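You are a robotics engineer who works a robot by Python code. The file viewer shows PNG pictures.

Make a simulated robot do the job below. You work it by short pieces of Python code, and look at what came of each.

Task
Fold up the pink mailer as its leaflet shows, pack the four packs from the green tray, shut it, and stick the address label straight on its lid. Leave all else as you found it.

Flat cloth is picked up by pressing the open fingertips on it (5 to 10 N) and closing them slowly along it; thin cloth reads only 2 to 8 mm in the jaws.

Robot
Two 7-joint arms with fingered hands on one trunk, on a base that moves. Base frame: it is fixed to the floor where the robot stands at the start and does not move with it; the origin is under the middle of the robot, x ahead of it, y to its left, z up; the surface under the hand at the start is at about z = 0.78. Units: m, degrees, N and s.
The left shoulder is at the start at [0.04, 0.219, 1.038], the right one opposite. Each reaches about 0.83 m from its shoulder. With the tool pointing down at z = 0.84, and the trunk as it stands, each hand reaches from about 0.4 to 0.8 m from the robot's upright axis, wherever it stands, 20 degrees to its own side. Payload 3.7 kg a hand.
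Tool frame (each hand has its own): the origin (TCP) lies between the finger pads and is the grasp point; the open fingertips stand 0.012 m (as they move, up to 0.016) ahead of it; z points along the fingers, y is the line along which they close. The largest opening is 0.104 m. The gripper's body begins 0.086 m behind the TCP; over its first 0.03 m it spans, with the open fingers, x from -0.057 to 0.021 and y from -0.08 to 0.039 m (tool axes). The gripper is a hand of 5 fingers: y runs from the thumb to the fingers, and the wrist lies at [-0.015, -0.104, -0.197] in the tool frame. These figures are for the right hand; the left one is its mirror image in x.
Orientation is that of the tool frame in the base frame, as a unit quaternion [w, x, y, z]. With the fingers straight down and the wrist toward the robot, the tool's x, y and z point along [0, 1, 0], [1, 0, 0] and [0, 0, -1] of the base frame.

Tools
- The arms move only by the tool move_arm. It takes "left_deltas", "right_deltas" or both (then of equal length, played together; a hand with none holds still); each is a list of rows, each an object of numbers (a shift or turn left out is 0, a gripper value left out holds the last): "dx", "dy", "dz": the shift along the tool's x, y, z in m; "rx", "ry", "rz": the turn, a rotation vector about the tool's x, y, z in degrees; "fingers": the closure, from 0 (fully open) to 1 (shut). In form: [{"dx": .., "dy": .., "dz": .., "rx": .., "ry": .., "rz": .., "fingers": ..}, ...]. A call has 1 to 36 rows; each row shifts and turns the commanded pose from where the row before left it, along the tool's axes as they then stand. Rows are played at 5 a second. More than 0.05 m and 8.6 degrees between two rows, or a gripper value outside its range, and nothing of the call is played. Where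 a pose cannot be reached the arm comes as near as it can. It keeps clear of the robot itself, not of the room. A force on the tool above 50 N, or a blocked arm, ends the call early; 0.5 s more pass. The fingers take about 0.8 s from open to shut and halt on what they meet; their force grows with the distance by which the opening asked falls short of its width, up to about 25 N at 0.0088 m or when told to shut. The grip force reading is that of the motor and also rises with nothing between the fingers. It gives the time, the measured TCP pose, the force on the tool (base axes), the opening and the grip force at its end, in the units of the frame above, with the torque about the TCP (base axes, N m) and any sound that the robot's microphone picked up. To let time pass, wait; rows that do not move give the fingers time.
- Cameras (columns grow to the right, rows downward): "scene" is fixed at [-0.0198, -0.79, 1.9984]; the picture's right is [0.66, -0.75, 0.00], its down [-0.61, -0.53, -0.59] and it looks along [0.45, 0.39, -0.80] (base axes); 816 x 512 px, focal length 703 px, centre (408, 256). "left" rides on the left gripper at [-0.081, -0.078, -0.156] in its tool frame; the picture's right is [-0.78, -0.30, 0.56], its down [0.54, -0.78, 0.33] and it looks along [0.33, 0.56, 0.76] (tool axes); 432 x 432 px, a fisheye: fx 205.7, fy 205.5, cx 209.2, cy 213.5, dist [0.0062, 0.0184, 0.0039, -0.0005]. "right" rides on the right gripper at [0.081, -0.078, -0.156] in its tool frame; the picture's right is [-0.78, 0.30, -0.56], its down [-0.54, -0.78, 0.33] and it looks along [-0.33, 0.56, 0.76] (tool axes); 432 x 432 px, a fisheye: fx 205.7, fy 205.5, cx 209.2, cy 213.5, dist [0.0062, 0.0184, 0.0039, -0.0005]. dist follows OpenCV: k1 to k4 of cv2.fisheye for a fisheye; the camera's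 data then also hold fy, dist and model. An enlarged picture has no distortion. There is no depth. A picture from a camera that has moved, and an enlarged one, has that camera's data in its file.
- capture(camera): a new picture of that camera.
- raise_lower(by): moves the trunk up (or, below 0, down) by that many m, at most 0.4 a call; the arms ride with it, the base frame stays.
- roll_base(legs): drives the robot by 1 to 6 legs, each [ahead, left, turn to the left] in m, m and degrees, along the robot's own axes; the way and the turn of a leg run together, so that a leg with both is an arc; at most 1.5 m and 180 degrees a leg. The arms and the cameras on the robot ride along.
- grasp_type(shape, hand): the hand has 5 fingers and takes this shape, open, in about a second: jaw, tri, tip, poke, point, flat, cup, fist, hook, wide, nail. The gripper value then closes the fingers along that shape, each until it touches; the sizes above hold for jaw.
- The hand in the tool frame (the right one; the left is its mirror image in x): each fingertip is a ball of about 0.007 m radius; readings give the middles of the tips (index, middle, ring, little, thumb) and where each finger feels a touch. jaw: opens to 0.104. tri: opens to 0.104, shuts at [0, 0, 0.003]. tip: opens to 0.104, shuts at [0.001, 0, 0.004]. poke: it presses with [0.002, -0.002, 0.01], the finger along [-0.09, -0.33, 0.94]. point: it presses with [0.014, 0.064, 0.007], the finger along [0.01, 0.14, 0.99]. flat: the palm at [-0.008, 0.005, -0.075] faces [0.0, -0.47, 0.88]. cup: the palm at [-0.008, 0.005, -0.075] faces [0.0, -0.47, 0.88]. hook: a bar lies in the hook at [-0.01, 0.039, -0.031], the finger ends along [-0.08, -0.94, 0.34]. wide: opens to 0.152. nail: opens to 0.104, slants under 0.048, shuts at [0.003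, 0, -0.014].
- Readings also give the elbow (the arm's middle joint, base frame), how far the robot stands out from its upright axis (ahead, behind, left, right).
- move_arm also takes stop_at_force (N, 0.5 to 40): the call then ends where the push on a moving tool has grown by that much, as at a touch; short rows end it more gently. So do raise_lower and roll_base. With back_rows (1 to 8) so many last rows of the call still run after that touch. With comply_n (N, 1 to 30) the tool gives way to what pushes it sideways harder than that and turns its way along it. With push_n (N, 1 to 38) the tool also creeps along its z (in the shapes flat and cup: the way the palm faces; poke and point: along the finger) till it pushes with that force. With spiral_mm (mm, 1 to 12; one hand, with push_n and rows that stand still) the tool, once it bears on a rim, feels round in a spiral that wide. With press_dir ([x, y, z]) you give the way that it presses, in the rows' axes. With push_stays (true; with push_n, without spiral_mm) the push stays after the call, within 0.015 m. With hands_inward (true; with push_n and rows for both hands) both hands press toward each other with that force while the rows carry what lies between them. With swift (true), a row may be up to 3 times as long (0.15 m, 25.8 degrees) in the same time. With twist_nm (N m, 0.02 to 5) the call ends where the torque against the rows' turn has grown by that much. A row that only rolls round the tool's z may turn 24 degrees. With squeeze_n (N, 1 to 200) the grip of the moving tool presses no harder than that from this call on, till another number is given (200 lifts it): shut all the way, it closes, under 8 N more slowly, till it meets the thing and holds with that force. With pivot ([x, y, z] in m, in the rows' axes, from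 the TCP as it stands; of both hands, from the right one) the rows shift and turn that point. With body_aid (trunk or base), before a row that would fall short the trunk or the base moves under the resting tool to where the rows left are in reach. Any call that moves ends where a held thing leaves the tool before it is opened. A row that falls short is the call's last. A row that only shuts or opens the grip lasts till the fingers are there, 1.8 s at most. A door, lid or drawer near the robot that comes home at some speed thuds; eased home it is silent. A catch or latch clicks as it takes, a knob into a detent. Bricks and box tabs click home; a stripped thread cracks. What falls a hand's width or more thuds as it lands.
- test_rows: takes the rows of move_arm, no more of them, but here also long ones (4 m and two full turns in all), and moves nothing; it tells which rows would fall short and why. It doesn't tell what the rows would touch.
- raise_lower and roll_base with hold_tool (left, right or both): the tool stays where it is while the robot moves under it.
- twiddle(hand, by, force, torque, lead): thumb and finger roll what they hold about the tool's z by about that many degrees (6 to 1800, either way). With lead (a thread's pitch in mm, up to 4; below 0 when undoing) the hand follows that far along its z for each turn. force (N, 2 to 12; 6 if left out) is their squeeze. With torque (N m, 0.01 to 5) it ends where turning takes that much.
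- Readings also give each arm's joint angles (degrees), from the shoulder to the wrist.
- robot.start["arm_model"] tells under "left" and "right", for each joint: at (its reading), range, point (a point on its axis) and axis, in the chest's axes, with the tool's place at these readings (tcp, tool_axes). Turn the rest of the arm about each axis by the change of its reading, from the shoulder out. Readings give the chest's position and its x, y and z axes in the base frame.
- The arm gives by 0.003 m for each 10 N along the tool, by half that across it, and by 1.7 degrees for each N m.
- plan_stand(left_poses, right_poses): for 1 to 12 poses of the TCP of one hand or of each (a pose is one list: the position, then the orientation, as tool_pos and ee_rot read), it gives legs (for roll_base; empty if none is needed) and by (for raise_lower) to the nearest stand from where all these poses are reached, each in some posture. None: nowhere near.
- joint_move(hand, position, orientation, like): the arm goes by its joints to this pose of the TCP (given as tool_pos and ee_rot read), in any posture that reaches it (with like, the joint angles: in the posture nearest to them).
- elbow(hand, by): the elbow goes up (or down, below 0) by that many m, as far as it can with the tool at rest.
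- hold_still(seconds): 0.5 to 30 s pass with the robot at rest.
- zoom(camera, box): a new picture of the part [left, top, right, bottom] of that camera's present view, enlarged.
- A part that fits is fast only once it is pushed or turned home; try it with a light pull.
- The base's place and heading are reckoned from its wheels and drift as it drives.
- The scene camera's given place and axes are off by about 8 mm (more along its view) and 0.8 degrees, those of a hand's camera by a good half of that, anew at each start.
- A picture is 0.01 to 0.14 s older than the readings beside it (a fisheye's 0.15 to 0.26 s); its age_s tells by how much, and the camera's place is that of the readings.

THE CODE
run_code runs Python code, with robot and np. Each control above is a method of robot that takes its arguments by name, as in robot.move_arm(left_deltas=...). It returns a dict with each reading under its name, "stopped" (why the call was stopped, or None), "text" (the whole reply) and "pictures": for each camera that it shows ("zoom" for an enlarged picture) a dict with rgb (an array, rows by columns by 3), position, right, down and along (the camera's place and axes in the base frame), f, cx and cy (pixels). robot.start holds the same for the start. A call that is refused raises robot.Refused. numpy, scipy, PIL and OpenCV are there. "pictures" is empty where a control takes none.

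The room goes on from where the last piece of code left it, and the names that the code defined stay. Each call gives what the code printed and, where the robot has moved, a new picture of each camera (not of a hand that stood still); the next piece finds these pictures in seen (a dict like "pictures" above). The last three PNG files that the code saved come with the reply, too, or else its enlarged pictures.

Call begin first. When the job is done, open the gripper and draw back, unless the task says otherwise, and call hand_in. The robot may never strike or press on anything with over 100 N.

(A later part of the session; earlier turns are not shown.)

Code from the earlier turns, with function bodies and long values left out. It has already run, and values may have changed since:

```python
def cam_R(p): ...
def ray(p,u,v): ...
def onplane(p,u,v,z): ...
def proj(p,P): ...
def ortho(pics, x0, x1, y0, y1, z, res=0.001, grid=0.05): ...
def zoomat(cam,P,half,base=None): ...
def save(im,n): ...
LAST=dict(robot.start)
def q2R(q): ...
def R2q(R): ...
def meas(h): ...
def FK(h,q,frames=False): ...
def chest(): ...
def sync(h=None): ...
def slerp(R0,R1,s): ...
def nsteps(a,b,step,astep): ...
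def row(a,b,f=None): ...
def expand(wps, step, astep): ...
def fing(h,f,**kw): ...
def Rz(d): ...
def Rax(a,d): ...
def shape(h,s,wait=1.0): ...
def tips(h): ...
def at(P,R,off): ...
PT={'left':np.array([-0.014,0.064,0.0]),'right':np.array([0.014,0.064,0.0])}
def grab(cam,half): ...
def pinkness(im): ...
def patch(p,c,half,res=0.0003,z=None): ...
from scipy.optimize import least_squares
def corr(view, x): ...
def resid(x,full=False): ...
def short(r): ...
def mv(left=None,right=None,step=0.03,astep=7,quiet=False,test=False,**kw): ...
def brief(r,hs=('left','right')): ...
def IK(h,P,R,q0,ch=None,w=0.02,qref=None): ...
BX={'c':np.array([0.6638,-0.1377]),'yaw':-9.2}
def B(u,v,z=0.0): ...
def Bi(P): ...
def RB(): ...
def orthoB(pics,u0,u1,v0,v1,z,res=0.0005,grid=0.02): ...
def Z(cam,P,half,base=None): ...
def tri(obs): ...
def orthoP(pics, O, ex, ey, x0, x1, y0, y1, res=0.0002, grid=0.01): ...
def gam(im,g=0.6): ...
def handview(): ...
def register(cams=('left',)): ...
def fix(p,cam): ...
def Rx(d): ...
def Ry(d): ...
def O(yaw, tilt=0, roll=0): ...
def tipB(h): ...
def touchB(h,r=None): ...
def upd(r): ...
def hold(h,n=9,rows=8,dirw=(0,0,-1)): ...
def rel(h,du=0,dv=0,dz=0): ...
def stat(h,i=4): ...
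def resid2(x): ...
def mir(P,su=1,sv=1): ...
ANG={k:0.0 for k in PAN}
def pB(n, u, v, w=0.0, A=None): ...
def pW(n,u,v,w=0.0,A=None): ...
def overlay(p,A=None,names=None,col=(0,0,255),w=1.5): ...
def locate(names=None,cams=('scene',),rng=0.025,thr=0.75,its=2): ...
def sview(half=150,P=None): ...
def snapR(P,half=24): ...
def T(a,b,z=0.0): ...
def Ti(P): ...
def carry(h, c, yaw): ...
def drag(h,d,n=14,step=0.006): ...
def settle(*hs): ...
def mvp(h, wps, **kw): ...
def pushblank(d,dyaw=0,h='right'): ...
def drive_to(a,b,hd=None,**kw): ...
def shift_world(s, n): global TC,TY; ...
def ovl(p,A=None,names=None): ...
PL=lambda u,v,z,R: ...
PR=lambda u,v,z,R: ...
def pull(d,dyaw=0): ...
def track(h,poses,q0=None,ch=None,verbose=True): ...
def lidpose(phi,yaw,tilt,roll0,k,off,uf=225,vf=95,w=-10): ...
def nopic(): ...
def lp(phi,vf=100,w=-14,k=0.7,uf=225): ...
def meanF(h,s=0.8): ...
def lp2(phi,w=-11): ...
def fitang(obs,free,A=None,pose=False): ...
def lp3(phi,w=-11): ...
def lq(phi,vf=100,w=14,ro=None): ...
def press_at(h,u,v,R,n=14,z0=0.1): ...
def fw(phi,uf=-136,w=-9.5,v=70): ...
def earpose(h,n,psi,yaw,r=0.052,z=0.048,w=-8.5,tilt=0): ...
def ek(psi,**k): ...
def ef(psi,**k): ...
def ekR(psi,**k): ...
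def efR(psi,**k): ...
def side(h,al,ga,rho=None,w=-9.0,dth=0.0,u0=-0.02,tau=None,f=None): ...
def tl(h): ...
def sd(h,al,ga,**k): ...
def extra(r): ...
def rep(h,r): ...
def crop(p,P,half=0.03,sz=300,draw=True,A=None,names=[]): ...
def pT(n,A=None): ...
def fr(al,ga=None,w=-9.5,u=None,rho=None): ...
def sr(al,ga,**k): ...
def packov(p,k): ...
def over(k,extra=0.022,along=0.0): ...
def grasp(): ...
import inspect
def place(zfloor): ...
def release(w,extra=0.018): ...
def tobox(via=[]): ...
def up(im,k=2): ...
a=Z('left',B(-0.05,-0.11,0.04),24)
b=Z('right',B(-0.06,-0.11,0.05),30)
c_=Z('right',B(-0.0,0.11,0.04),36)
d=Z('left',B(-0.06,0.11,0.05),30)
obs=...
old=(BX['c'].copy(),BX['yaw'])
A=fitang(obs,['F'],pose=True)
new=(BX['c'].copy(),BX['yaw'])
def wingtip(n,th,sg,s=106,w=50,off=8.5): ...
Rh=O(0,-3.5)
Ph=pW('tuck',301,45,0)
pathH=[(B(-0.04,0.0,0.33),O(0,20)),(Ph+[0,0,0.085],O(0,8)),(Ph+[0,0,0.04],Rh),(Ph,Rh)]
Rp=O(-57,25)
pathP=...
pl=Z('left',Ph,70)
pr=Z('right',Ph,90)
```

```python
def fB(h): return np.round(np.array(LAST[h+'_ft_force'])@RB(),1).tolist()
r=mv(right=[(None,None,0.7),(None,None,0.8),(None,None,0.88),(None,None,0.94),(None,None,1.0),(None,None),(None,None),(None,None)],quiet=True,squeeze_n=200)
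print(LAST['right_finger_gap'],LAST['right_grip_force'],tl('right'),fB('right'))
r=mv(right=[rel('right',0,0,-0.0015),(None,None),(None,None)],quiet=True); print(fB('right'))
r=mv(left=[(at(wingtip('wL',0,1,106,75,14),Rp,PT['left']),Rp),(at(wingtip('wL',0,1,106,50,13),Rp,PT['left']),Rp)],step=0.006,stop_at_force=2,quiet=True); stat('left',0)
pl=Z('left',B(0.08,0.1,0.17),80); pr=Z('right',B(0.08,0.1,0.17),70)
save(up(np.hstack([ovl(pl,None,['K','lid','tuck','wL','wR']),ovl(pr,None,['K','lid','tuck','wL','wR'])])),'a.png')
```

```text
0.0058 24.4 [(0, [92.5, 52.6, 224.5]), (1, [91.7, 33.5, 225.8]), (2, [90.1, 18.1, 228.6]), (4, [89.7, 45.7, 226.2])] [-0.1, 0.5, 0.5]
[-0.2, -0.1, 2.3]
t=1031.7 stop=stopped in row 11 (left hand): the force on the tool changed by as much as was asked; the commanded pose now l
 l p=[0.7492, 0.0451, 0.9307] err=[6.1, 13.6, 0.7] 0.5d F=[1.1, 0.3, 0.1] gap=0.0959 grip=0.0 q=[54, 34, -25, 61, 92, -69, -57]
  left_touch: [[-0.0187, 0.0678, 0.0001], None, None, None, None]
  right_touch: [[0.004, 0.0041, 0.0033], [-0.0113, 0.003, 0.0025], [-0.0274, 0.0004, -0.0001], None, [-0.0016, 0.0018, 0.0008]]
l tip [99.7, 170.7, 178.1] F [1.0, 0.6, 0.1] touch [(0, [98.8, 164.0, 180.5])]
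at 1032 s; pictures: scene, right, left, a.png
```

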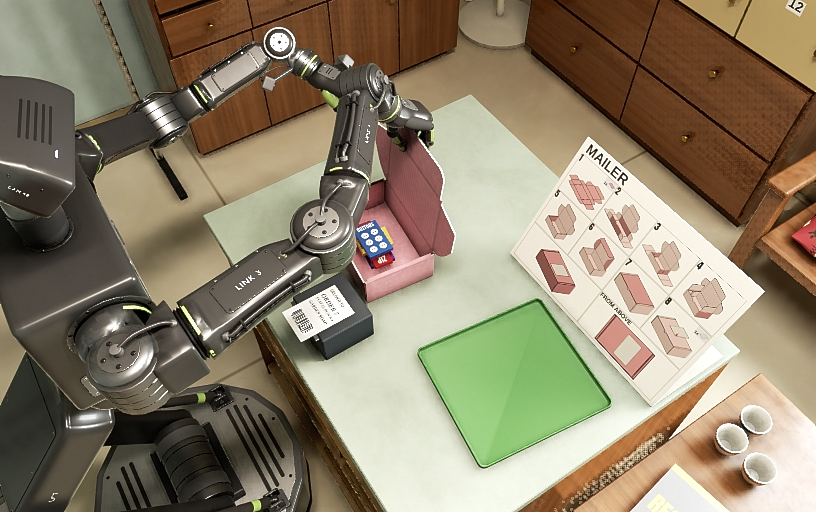

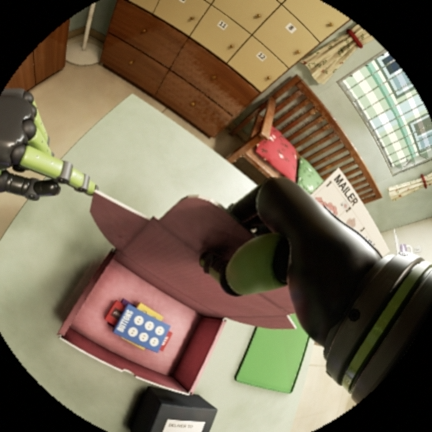

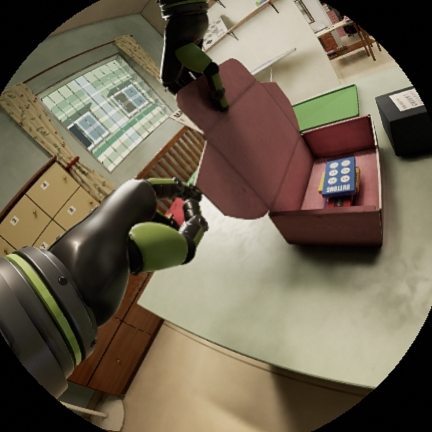

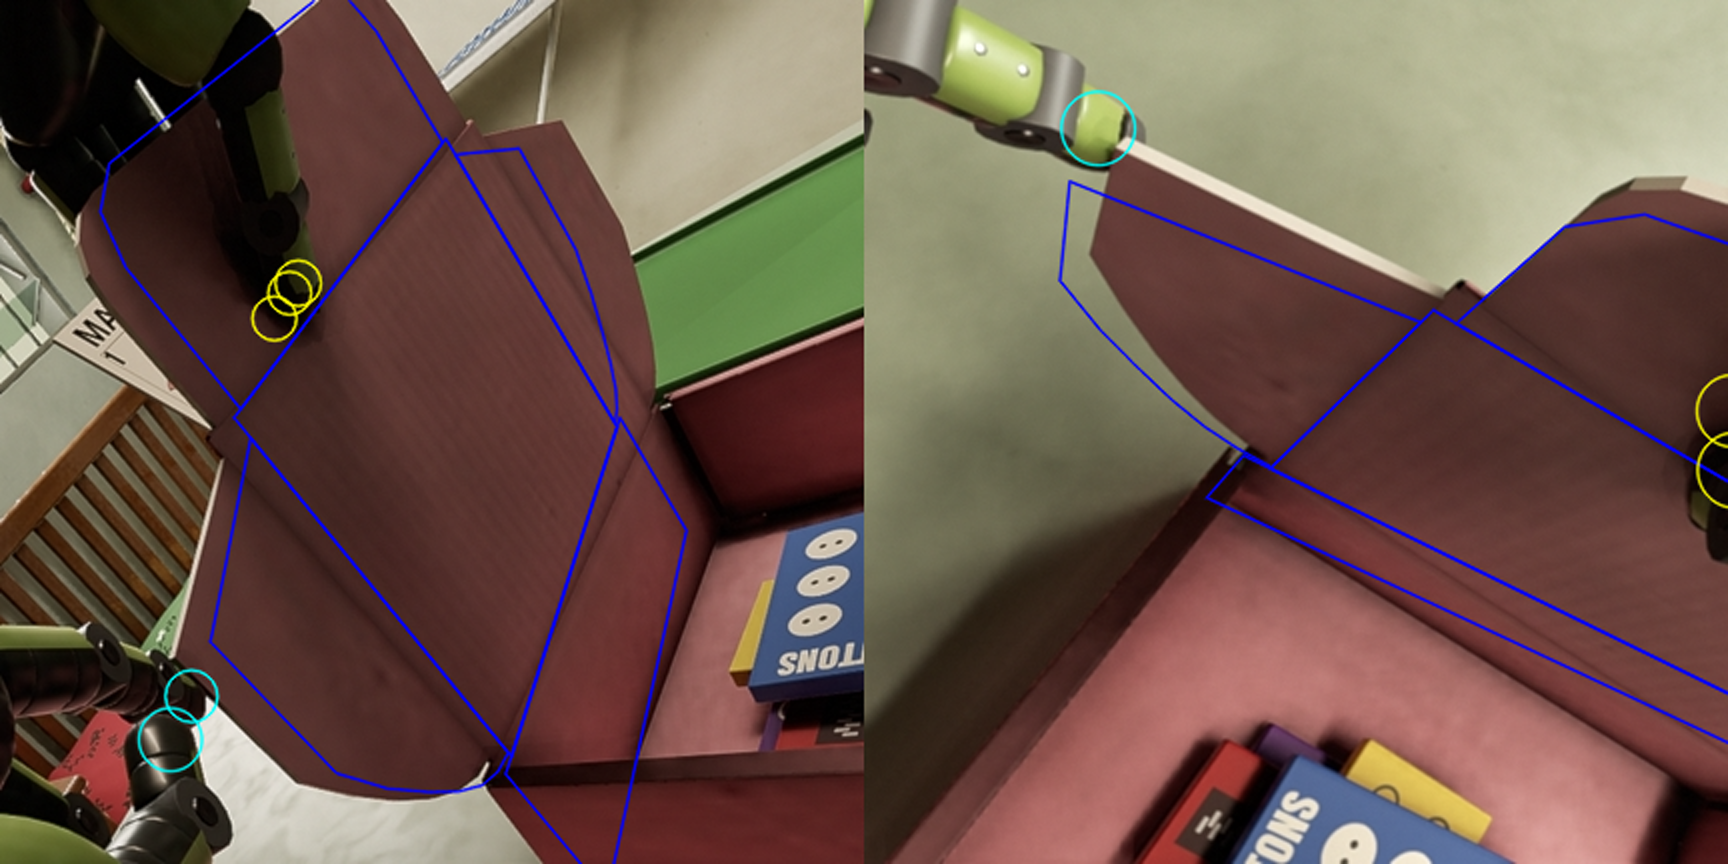

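```python
def LL(x,y): return (x/2,y/2)
def RR(x,y): return ((x-864)/2,y/2)
obs=[(pl,'lid',291,104.5,0,*LL(208,437)),(pl,'lid',291,-104.5,0,*LL(470,121)),(pl,'wR',262,-166,1.5,*LL(562,122)),(pl,'wL',210,166,1.5,*LL(297,783)),(pl,'K',146,112.5,0,*LL(484,768)),(pl,'K',146,-112.5,0,*LL(664,405)),
     (pr,'lid',291,104.5,0,*RR(1462,284)),(pr,'wL',262,166,0,*RR(1115,145)),(pr,'wL',210,166,1.5,*RR(1090,255)),(pr,'K',146,112.5,0,*RR(1236,455))]
A=fitang(obs,['lid','wL'],pose=True)
r=mv(left=[rel('left',0.004,0.012,0)],quiet=True)
pl=Z('left',B(0.0,0.05,0.12),100); pr=Z('right',B(0.03,0.05,0.12),100)
save(up(np.hstack([ovl(pl,A,['F','K','lid','tuck','wL','wR','SL']),ovl(pr,A,['F','K','lid','tuck','wL','wR','SL'])])),'a.png')
```

```text
{'lid': np.float64(-3.0), 'wL': np.float64(0.7)} res [2.1, -1.1, 0.3, 0.3, -0.4, -1.3, 4.6, -1.3, 5.3, 3.4, -1.3, -1.7, -0.6, -2.4, 0.7, -3.0, -1.4, -1.7, 2.8, -2.8] (array([ 0.6046, -0.1394]), np.float64(-20.93))
at 1032 s; pictures: scene, left, a.png
```

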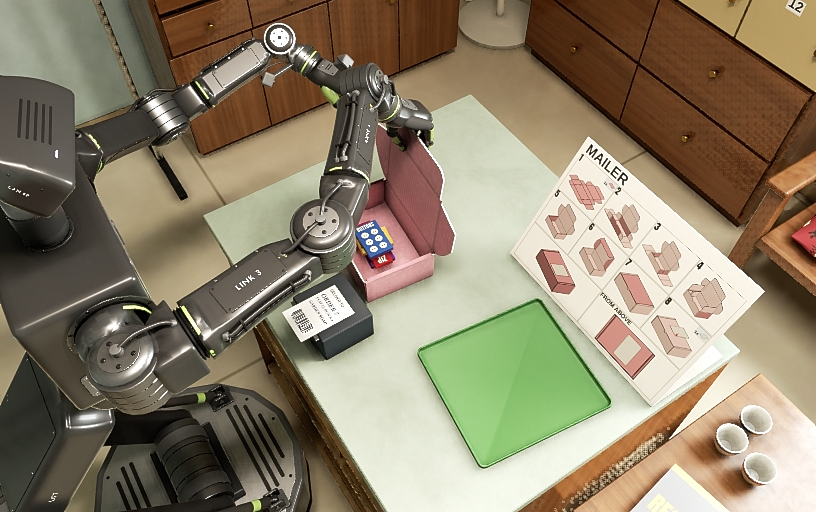

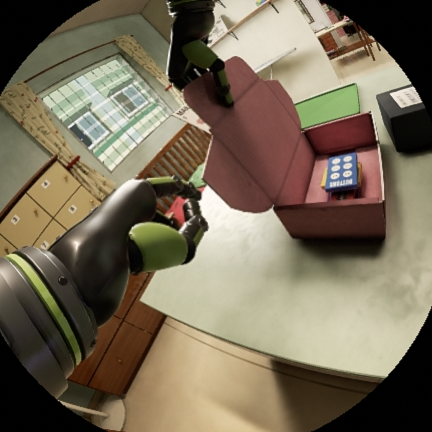

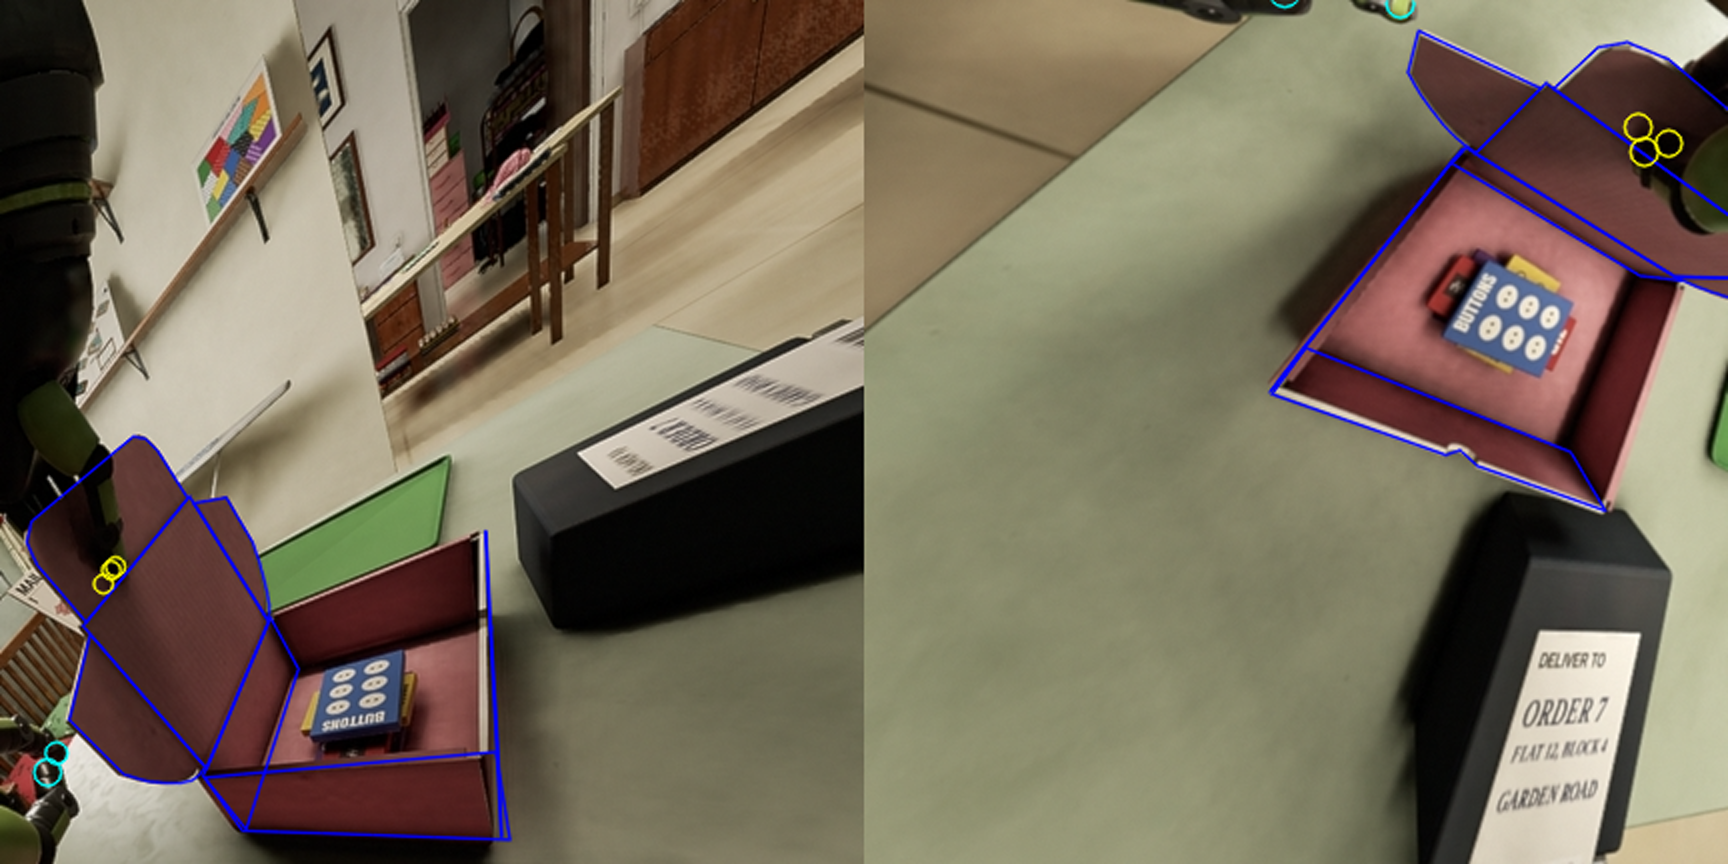

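```python
ANG['lid']=A['lid']
Rp=O(-55,25)
def wp(h,P,R): return (at(P,R,PT[h]),R)
r=mv(left=[wp('left',wingtip('wL',0,1,106,78,17),Rp),wp('left',wingtip('wL',0,1,106,50,15),Rp)],step=0.006,stop_at_force=2,quiet=True); stat('left',0)
if not r['bad']:
    for ths in ((0,10,20,30,40),(50,60,70)):
        r=mv(left=[wp('left',wingtip('wL',th,1),Rp) for th in ths],step=0.005,stop_at_force=9,quiet=True); stat('left',0); print('  holder',fB('right'),tl('right'))
        if r['bad']: break
A=dict(ANG); A['wL']=70
pl=Z('left',B(0.03,0.07,0.14),100); pr=Z('right',B(0.03,0.07,0.14),90)
save(up(np.hstack([ovl(pl,A,['F','K','lid','tuck','wL','wR','SL']),ovl(pr,A,['F','K','lid','tuck','wL','wR','SL'])])),'a.png')
```

```text
l tip [105.5, 156.8, 176.4] F [0.3, 0.8, 0.5] touch []
l tip [66.9, 151.5, 182.1] F [2.2, 1.0, 0.8] touch [(0, [55.8, 155.9, 191.9])]
  holder [-1.6, -0.4, 2.5] [(0, [92.1, 53.4, 225.1]), (1, [94.6, 35.7, 225.9]), (2, [97.0, 18.7, 227.5]), (3, [100.9, 4.0, 240.6]), (4, [90.0, 46.4, 226.3])]
l tip [46.3, 131.7, 182.9] F [1.0, 2.7, 0.4] touch [(0, [46.7, 122.6, 181.0])]
  holder [-1.6, -2.1, 1.7] [(0, [93.4, 50.0, 224.7]), (1, [95.8, 34.6, 225.3]), (2, [98.5, 17.8, 226.2]), (3, [102.0, 3.5, 239.4]), (4, [93.0, 45.5, 225.5])]
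at 1039 s; pictures: scene, left, a.png
```

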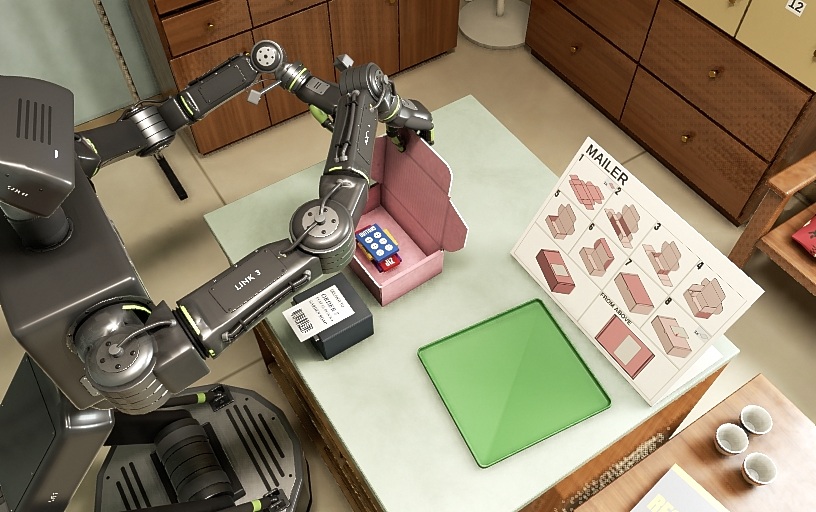

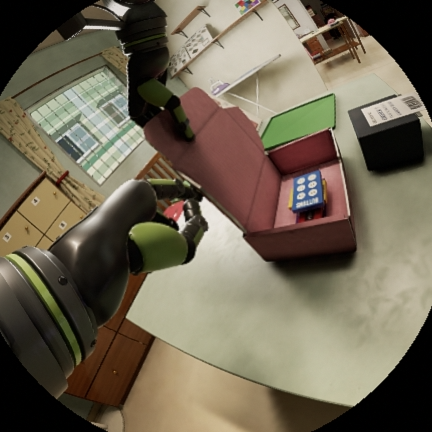

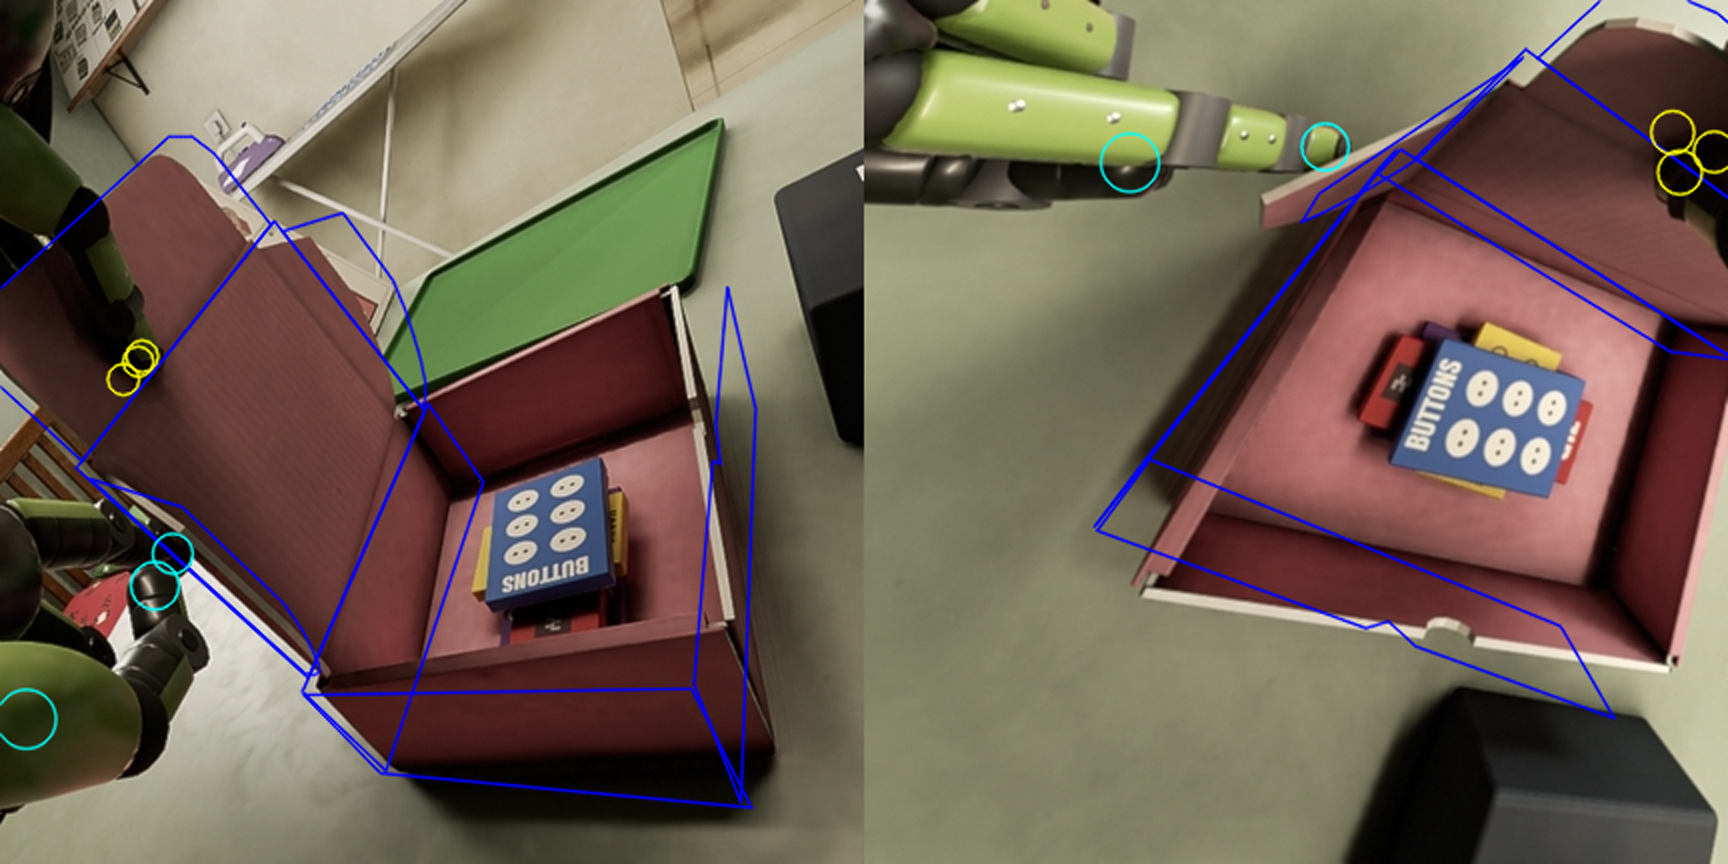

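```python
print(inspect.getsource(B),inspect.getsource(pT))
BX['pitch']=0.0
def pW(n,u,v,w=0.0,A=None):
    q=pB(n,u,v,w,A); pt=BX.get('pitch',0.0)
    if pt:
        piv=np.array([0.076 if pt>0 else -0.076,0,0]); q=Ry(pt)@(q-piv)+piv
    return B(*q)
def fit6(obs,free,A=None,pitch=True):
    A=dict(ANG if A is None else A)
    def f(x):
        for k,a in zip(free,x): A[k]=a
        BX['c']=x[-4:-2]/1000; BX['yaw']=x[-2]; BX['pitch']=x[-1] if pitch else 0.0
        return np.concatenate([(proj(p,pW(n,u,v,w,A))[0]-[a,b])*np.linalg.norm(pW(n,u,v,w,A)-p['position'])/p['f']*1000 for p,n,u,v,w,a,b in obs])
    x0=[A[k]+0.01 for k in free]+[*(BX['c']*1000),BX['yaw'],0.5]
    s=least_squares(f,x0); res=f(s.x); print({k:round(float(A[k]),1) for k in free},'res',np.round(res,1).tolist(),np.round(BX['c'],4),'yaw',round(BX['yaw'],2),'pitch',round(BX['pitch'],2)); return A
obs=[(pl,'wR',262,-166,1.5,*LL(310,240)),(pl,'K',146,-112.5,0,*LL(402,408)),(pl,'K',146,112.5,0,*LL(322,683)),(pl,'F',-146,112.5,0,*LL(728,622)),(pl,'F',-146,-112.5,0,*LL(674,290)),(pl,'base',-75,116,-1.5,*LL(775,750)),
 (pr,'lid',291,104.5,0,*RR(1510,83)),(pr,'wL',262,166,0,*RR(1262,200)),(pr,'wL',210,166,1.5,*RR(1264,230)),(pr,'F',-146,112.5,0,*RR(1145,593)),(pr,'F',-146,-112.5,0,*RR(1670,664))]
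A=fit6(obs,['lid','wL','K'],A)
save(up(np.hstack([ovl(pl,A,['F','K','lid','tuck','wL','wR','SL']),ovl(pr,A,['F','K','lid','tuck','wL','wR','SL'])])),'a.png')
def inpanel(n,P,A):
    o=pW(n,0,0,0,A); M=np.array([pW(n,1000,0,0,A)-o,pW(n,0,1000,0,A)-o,pW(n,0,0,1000,A)-o]).T
    return np.round(np.linalg.solve(M,P-o)*1000,1)
print(inpanel('wL',tips('left')[0],A))
```

```text
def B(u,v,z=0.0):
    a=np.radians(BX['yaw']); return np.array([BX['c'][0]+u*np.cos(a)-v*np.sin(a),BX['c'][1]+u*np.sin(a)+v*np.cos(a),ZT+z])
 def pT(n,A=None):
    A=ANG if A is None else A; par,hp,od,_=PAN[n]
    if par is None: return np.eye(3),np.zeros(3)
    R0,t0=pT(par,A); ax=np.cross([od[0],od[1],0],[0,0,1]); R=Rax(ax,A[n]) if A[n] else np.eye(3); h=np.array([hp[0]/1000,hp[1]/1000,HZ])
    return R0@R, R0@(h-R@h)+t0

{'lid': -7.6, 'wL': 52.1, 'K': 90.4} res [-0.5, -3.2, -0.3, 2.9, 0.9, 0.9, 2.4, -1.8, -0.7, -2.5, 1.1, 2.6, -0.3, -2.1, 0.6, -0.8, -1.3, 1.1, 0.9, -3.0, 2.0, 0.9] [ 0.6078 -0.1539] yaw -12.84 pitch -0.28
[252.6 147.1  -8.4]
at 1039 s; pictures: a.png
```

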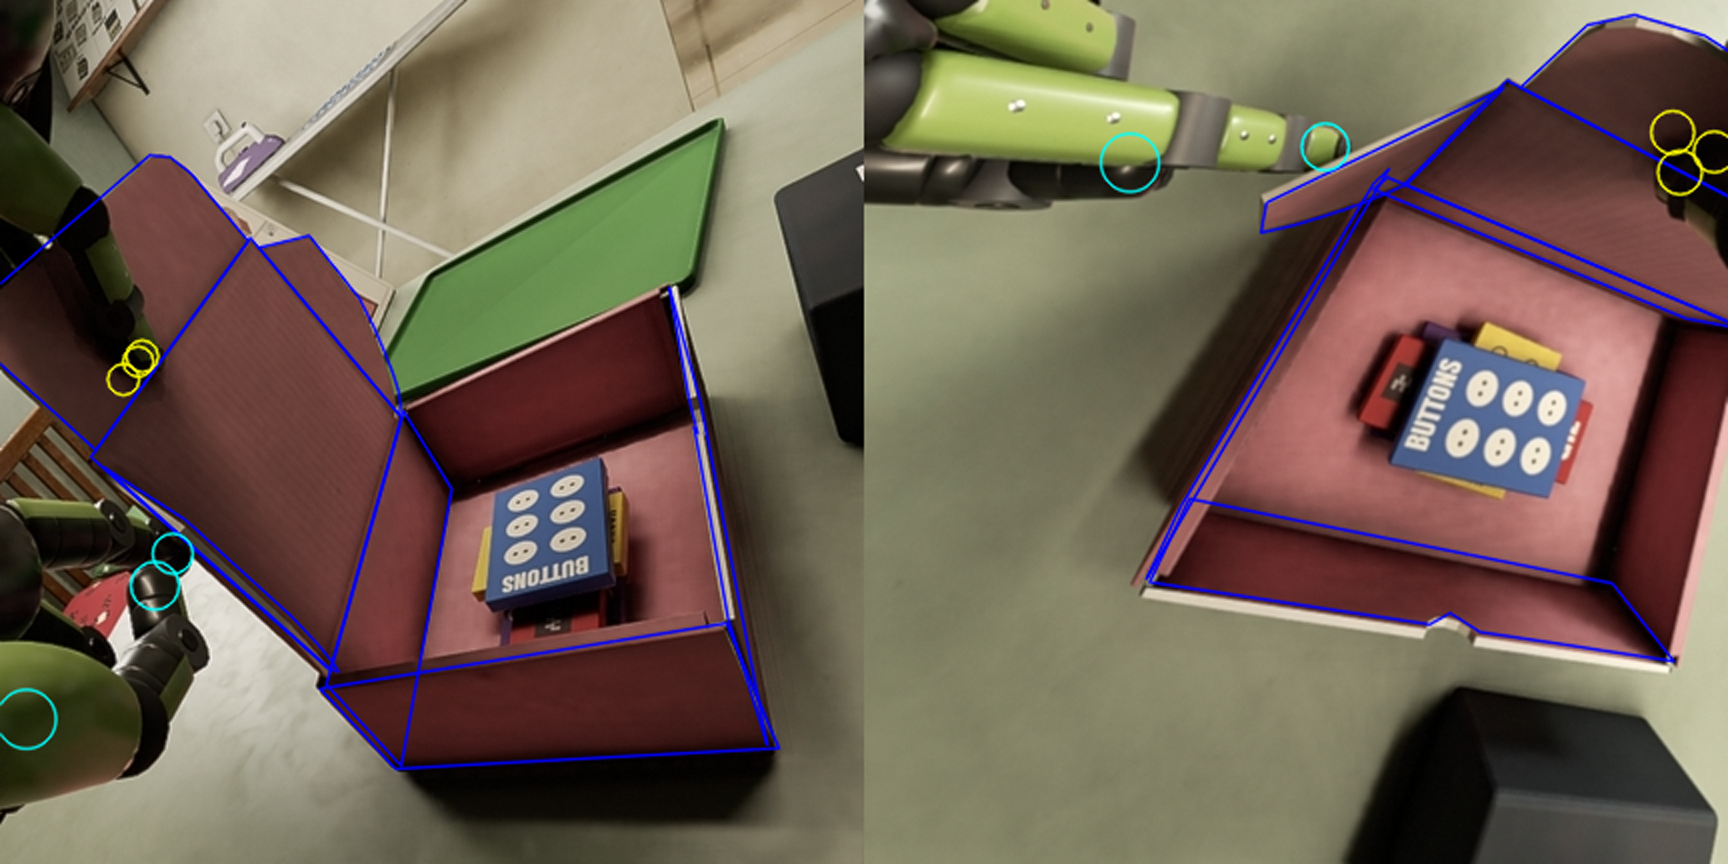

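```python
ANG.update({k:A[k] for k in('lid','K')}); BX['pitch']=0
Rp=O(-60,25)
for ths in ((60,70,80,90),(100,108,115)):
    r=mv(left=[wp('left',wingtip('wL',th,1,106,44),Rp) for th in ths],step=0.005,stop_at_force=9,quiet=True); stat('left',0); print('  holder',fB('right'),tl('right'))
    if r['bad']: break
A=dict(ANG); A['wL']=115
pl=Z('left',B(0.03,0.07,0.14),100); pr=Z('right',B(0.03,0.07,0.14),90)
save(up(np.hstack([ovl(pl,A,['F','K','lid','tuck','wL','wR','SL']),ovl(pr,A,['F','K','lid','tuck','wL','wR','SL'])])),'a.png')
```

```text
l tip [41.0, 114.6, 184.2] F [0.9, 1.8, -0.3] touch [(0, [40.7, 107.3, 181.9])]
  holder [-1.7, -2.6, 1.6] [(0, [93.0, 50.8, 225.2]), (1, [94.2, 34.0, 224.7]), (2, [94.2, 17.2, 226.6]), (3, [95.1, 2.4, 239.3]), (4, [91.4, 45.1, 225.7])]
l tip [44.2, 95.5, 185.3] F [-0.8, 1.7, -0.5] touch [(0, [43.9, 86.8, 182.6])]
  holder [-0.0, -3.0, 0.3] [(0, [95.1, 50.2, 223.3]), (1, [94.1, 34.3, 224.4]), (2, [94.7, 17.1, 226.4]), (3, [95.7, 1.9, 238.6]), (4, [91.6, 45.7, 225.9])]
at 1042 s; pictures: scene, left, a.png
```

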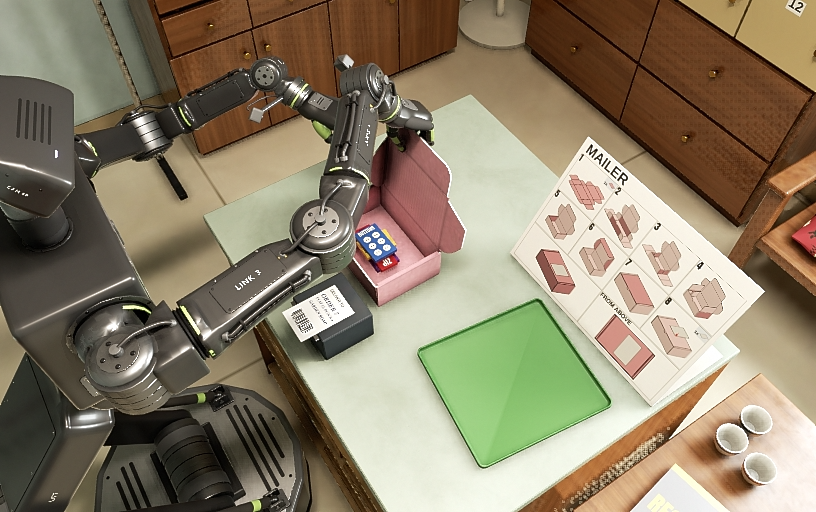

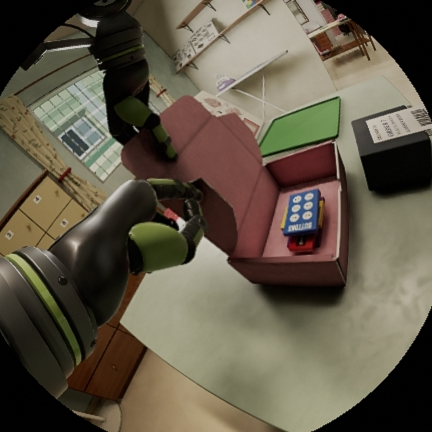

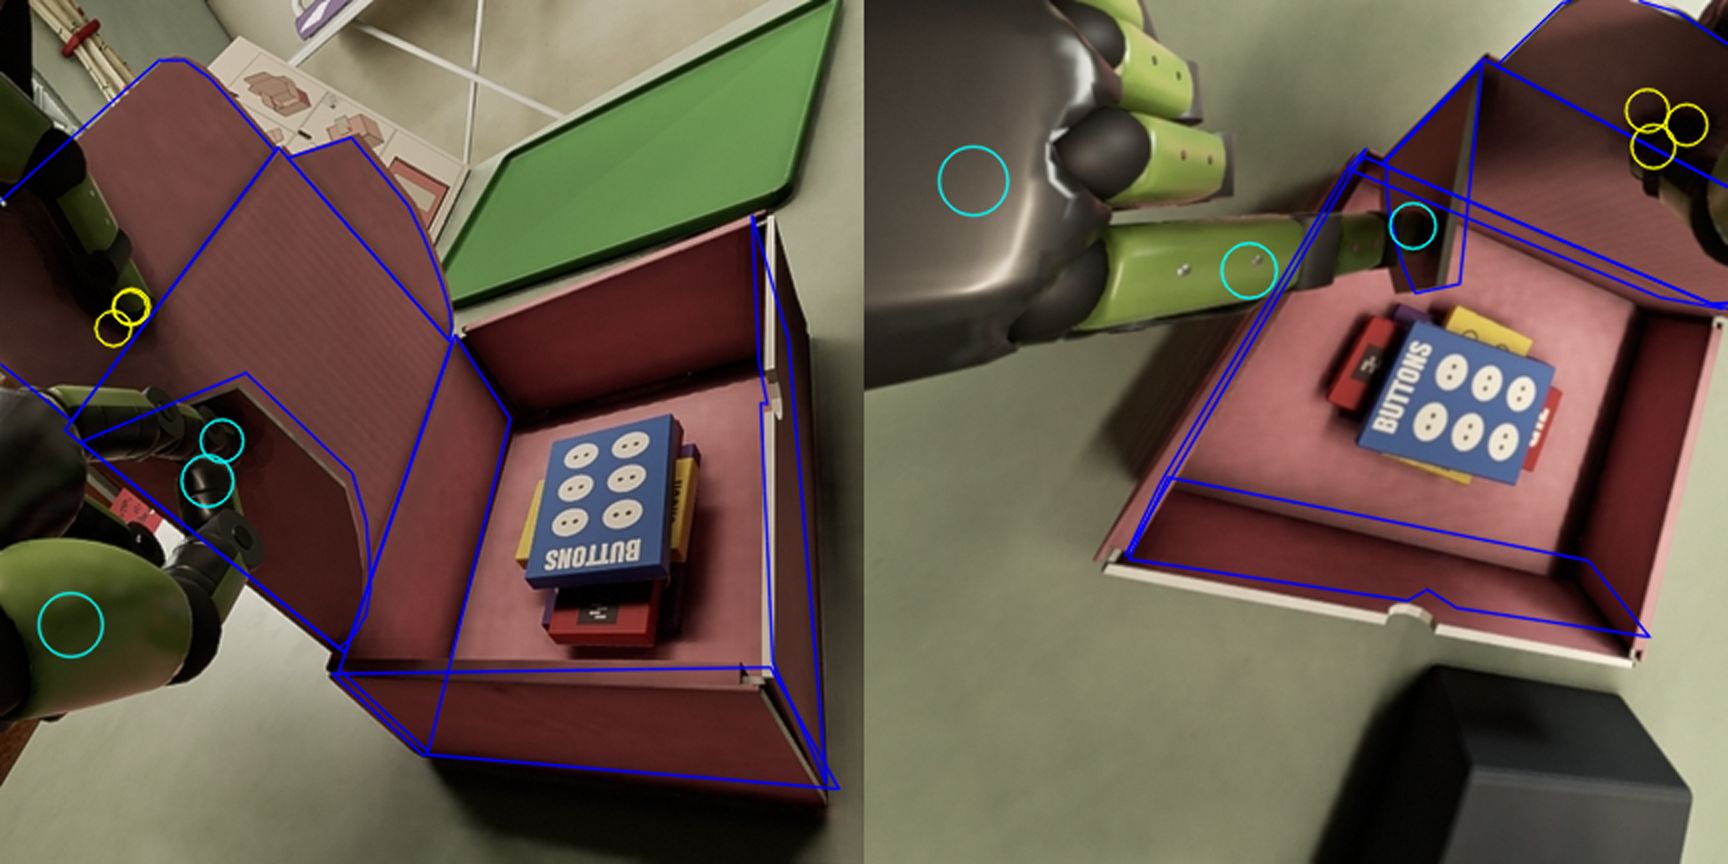

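```python
r=mv(left=[wp('left',wingtip('wL',th,1,106,45),Rp) for th in (120,127)]+[(None,None)]*3,step=0.004,stop_at_force=9,quiet=True); stat('left',0)
pr0=Z('right',B(0.05,0.09,0.17),50)
r=mv(left=[wp('left',wingtip('wL',th,1,106,46),Rp) for th in (115,100,85,70)]+[wp('left',B(0.03,0.17,0.20),Rp)],step=0.006,quiet=True); stat('left',0)
A['wL']=90
pl=Z('left',B(0.03,0.07,0.14),100); pr=Z('right',B(0.03,0.07,0.14),90)
save(up(np.hstack([ovl(pl,A,['F','K','lid','tuck','wL','wR','SL']),ovl(pr,A,['F','K','lid','tuck','wL','wR','SL'])])),'a.png')
A['wL']=127; save(ovl(pr0,A,['lid','wL']),'b.png')
```

```text
l tip [45.2, 87.4, 182.9] F [-0.2, 2.2, 1.4] touch [(0, [53.1, 82.8, 181.5])]
l tip [28.9, 171.3, 201.9] F [0.3, 0.5, -0.1] touch []
at 1049 s; pictures: scene, left, a.png, b.png
```

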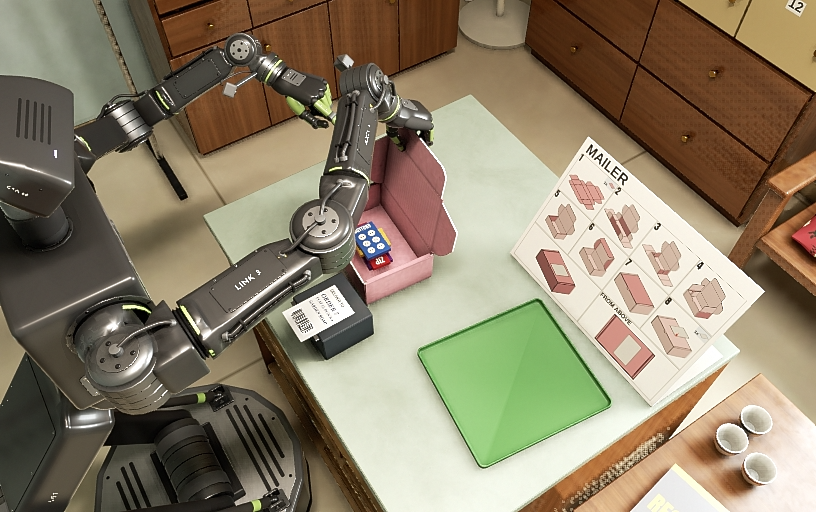

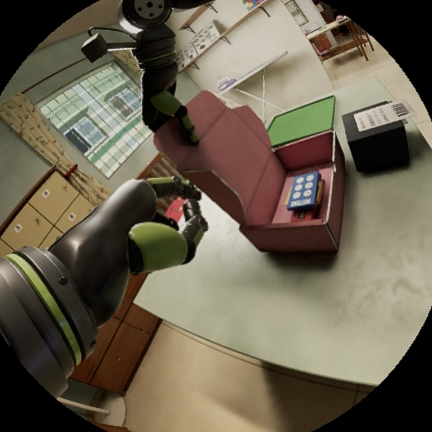

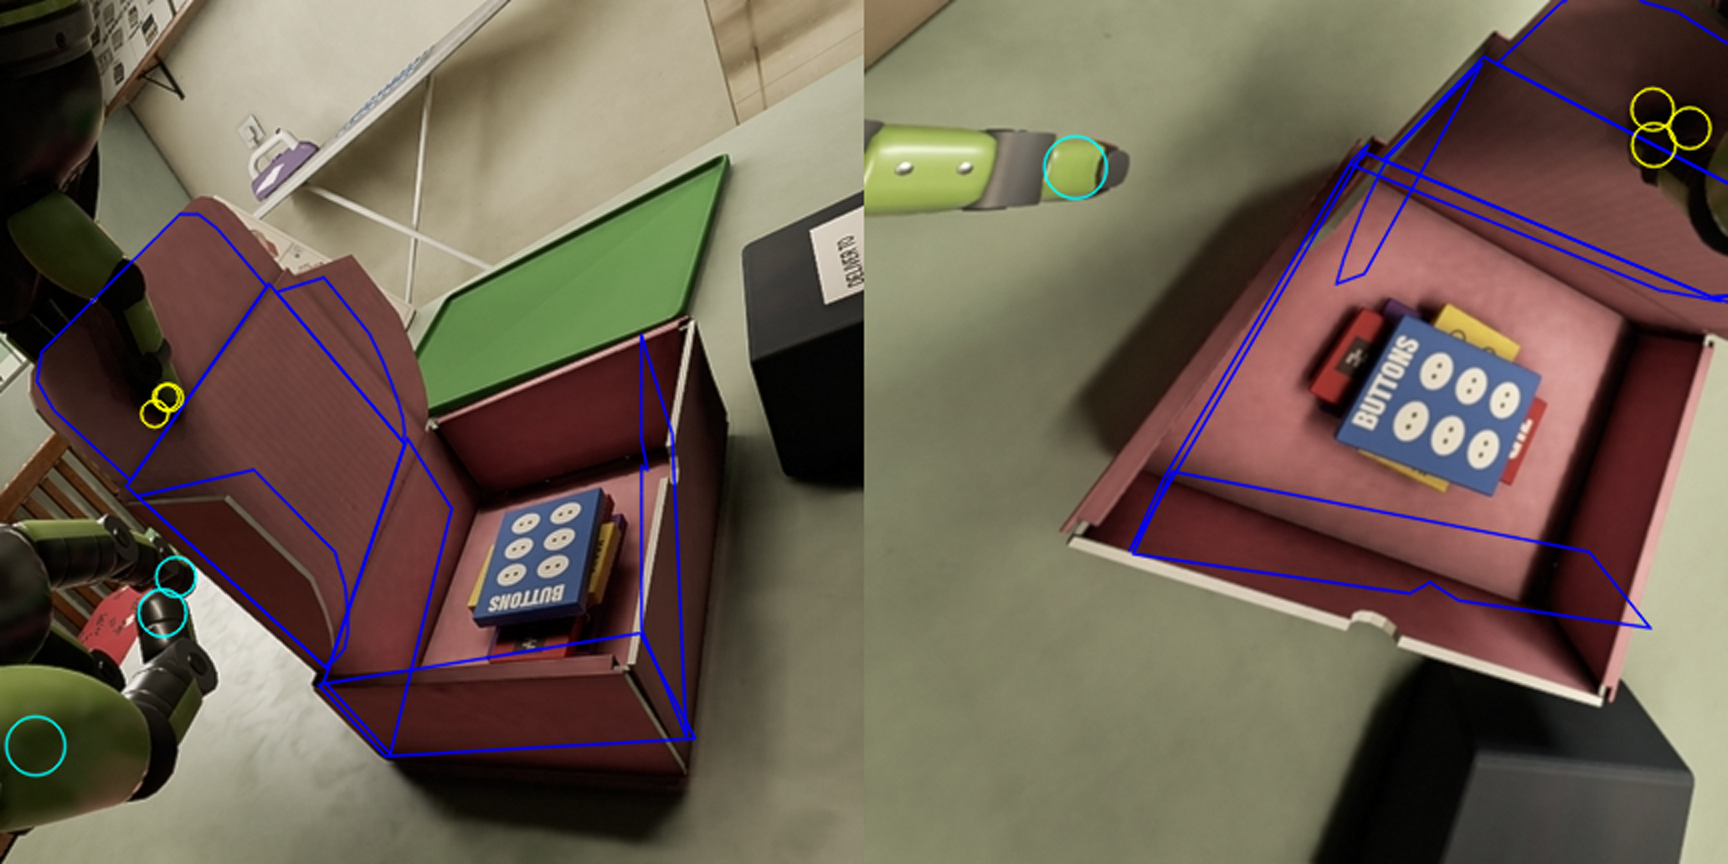

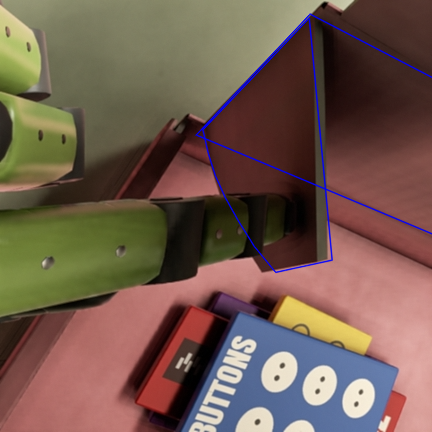

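```python
obs=[(pl,'wR',262,-166,1.5,*LL(352,257)),(pl,'K',146,-112.5,0,*LL(432,425)),(pl,'K',146,112.5,0,*LL(318,683)),(pl,'F',-146,112.5,0,*LL(628,668)),(pl,'F',-146,-112.5,0,*LL(693,322)),(pl,'base',-75,116,-1.5,*LL(688,772)),
 (pl,'wL',262,166,0,*LL(228,498)),(pl,'wL',210,166,0,*LL(312,580)),
 (pr,'lid',291,104.5,0,*RR(1497,35)),(pr,'K',146,-112.5,0,*RR(1710,340)),(pr,'F',-146,112.5,0,*RR(1070,538)),(pr,'F',-146,-112.5,0,*RR(1602,702))]
A=fit6(obs,['lid','wL','K'],A)
save(up(np.hstack([ovl(pl,A,['F','K','lid','tuck','wL','wR','SL']),ovl(pr,A,['F','K','lid','tuck','wL','wR','SL'])])),'a.png')
print(fB('right'),meanF('right'))
```

```text
{'lid': -7.3, 'wL': 83.1, 'K': 90.1} res [2.1, 0.0, 1.7, 2.3, -1.0, 0.5, 0.5, -2.5, -1.0, 0.8, -1.2, 3.1, -1.2, -0.5, -0.5, -0.7, 0.8, 0.4, -0.6, -0.9, 0.7, 1.8, 0.2, 0.1] [ 0.5984 -0.1405] yaw -19.68 pitch 1.78
[-0.3, -1.3, 0.1] [ 0.02 -0.39  0.56]
at 1050 s; pictures: scene, a.png
```

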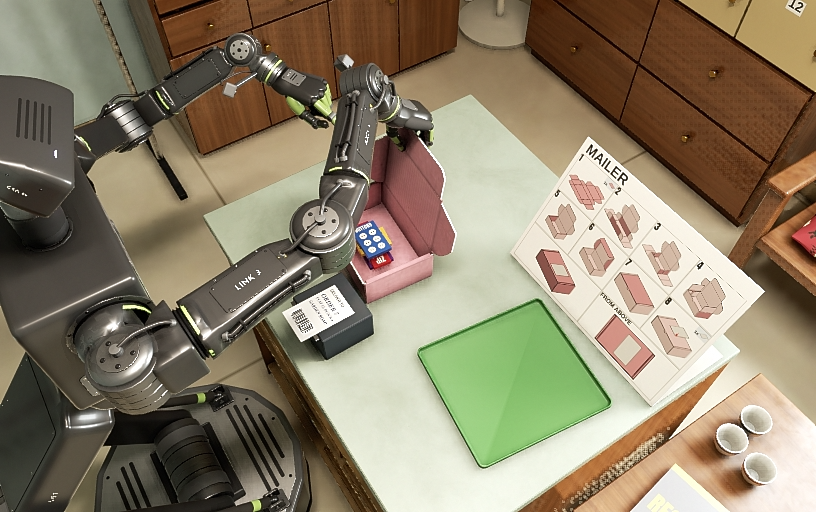

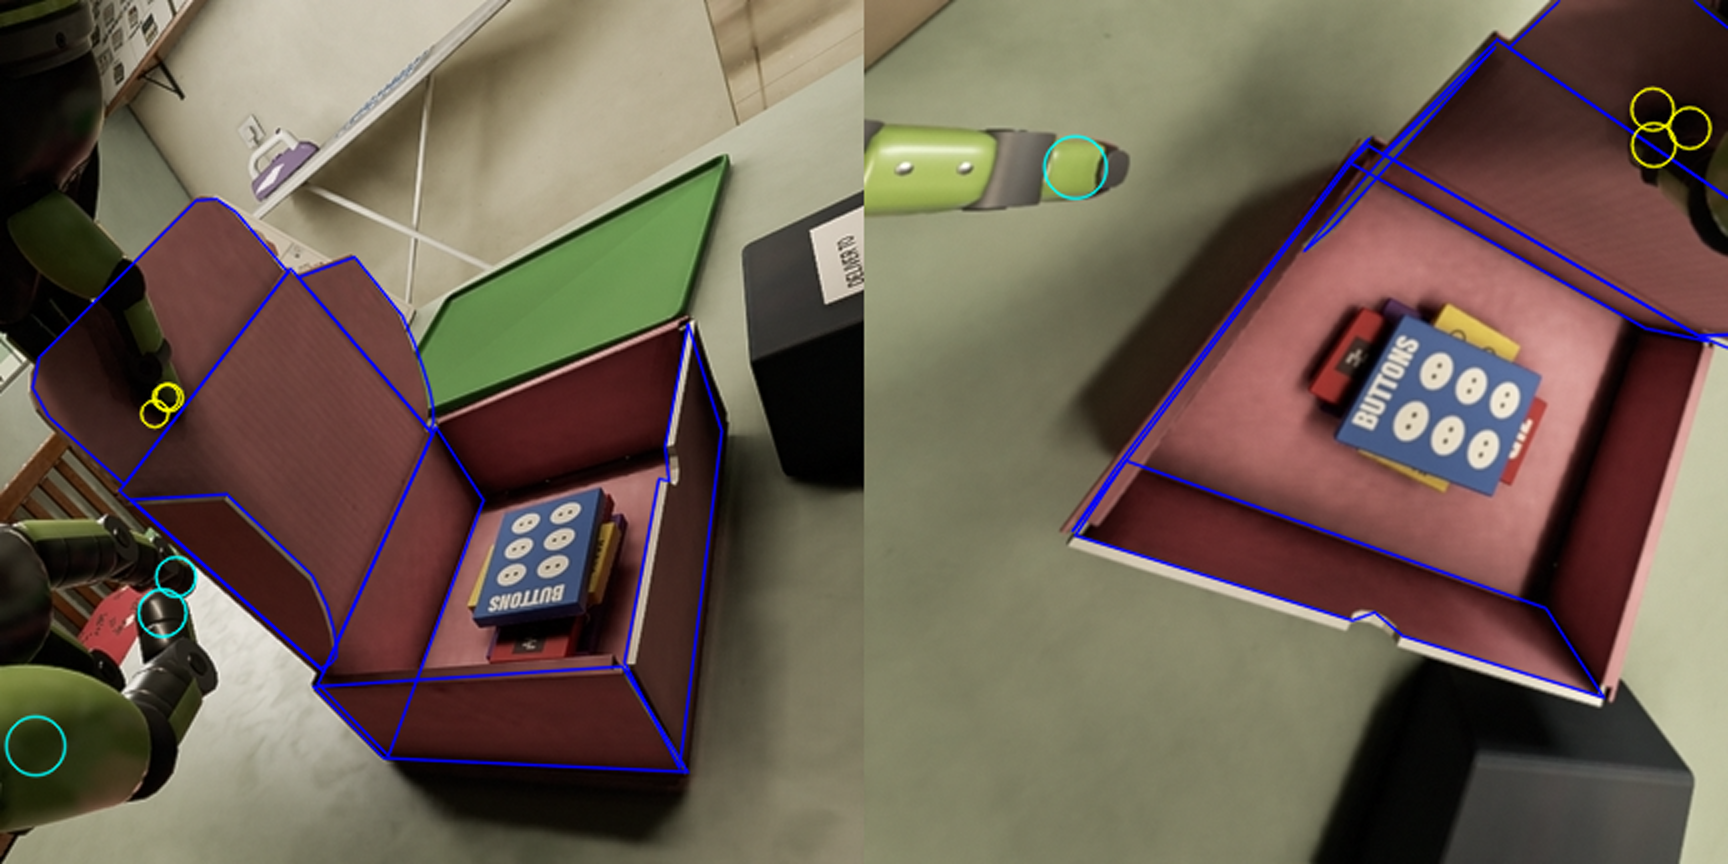

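```python
BXrest=dict(BX); Arest=dict(A)
BX['c']=np.array([0.6078,-0.1539]); BX['yaw']=-12.84; BX['pitch']=0
Rp=O(-57,25)
r=mv(left=[wp('left',wingtip('wL',th,1,106,46),Rp) for th in (65,80,95,110,120,130,138)]+[(None,None)]*3,step=0.005,stop_at_force=9,quiet=True); stat('left',0)
pr0=Z('right',B(0.05,0.09,0.17),50)
r=mv(left=[wp('left',wingtip('wL',th,1,106,46),Rp) for th in (128,115,100,85,70)]+[wp('left',B(0.03,0.17,0.20),Rp)],step=0.006,quiet=True); stat('left',0)
A=dict(ANG); A['wL']=138; save(ovl(pr0,A,['lid','wL']),'b.png')
BX.update(BXrest); A=dict(Arest); A['wL']=93
pl=Z('left',B(0.03,0.07,0.14),100); pr=Z('right',B(0.03,0.07,0.14),90)
save(up(np.hstack([ovl(pl,A,['F','K','lid','tuck','wL','wR','SL']),ovl(pr,A,['F','K','lid','tuck','wL','wR','SL'])])),'a.png')
```

```text
l tip [49.1, 79.4, 182.8] F [-0.4, 1.9, 0.8] touch [(0, [56.2, 74.7, 180.7])]
l tip [29.6, 171.9, 201.8] F [-0.6, 0.1, -1.0] touch []
at 1061 s; pictures: scene, left, b.png, a.png
```

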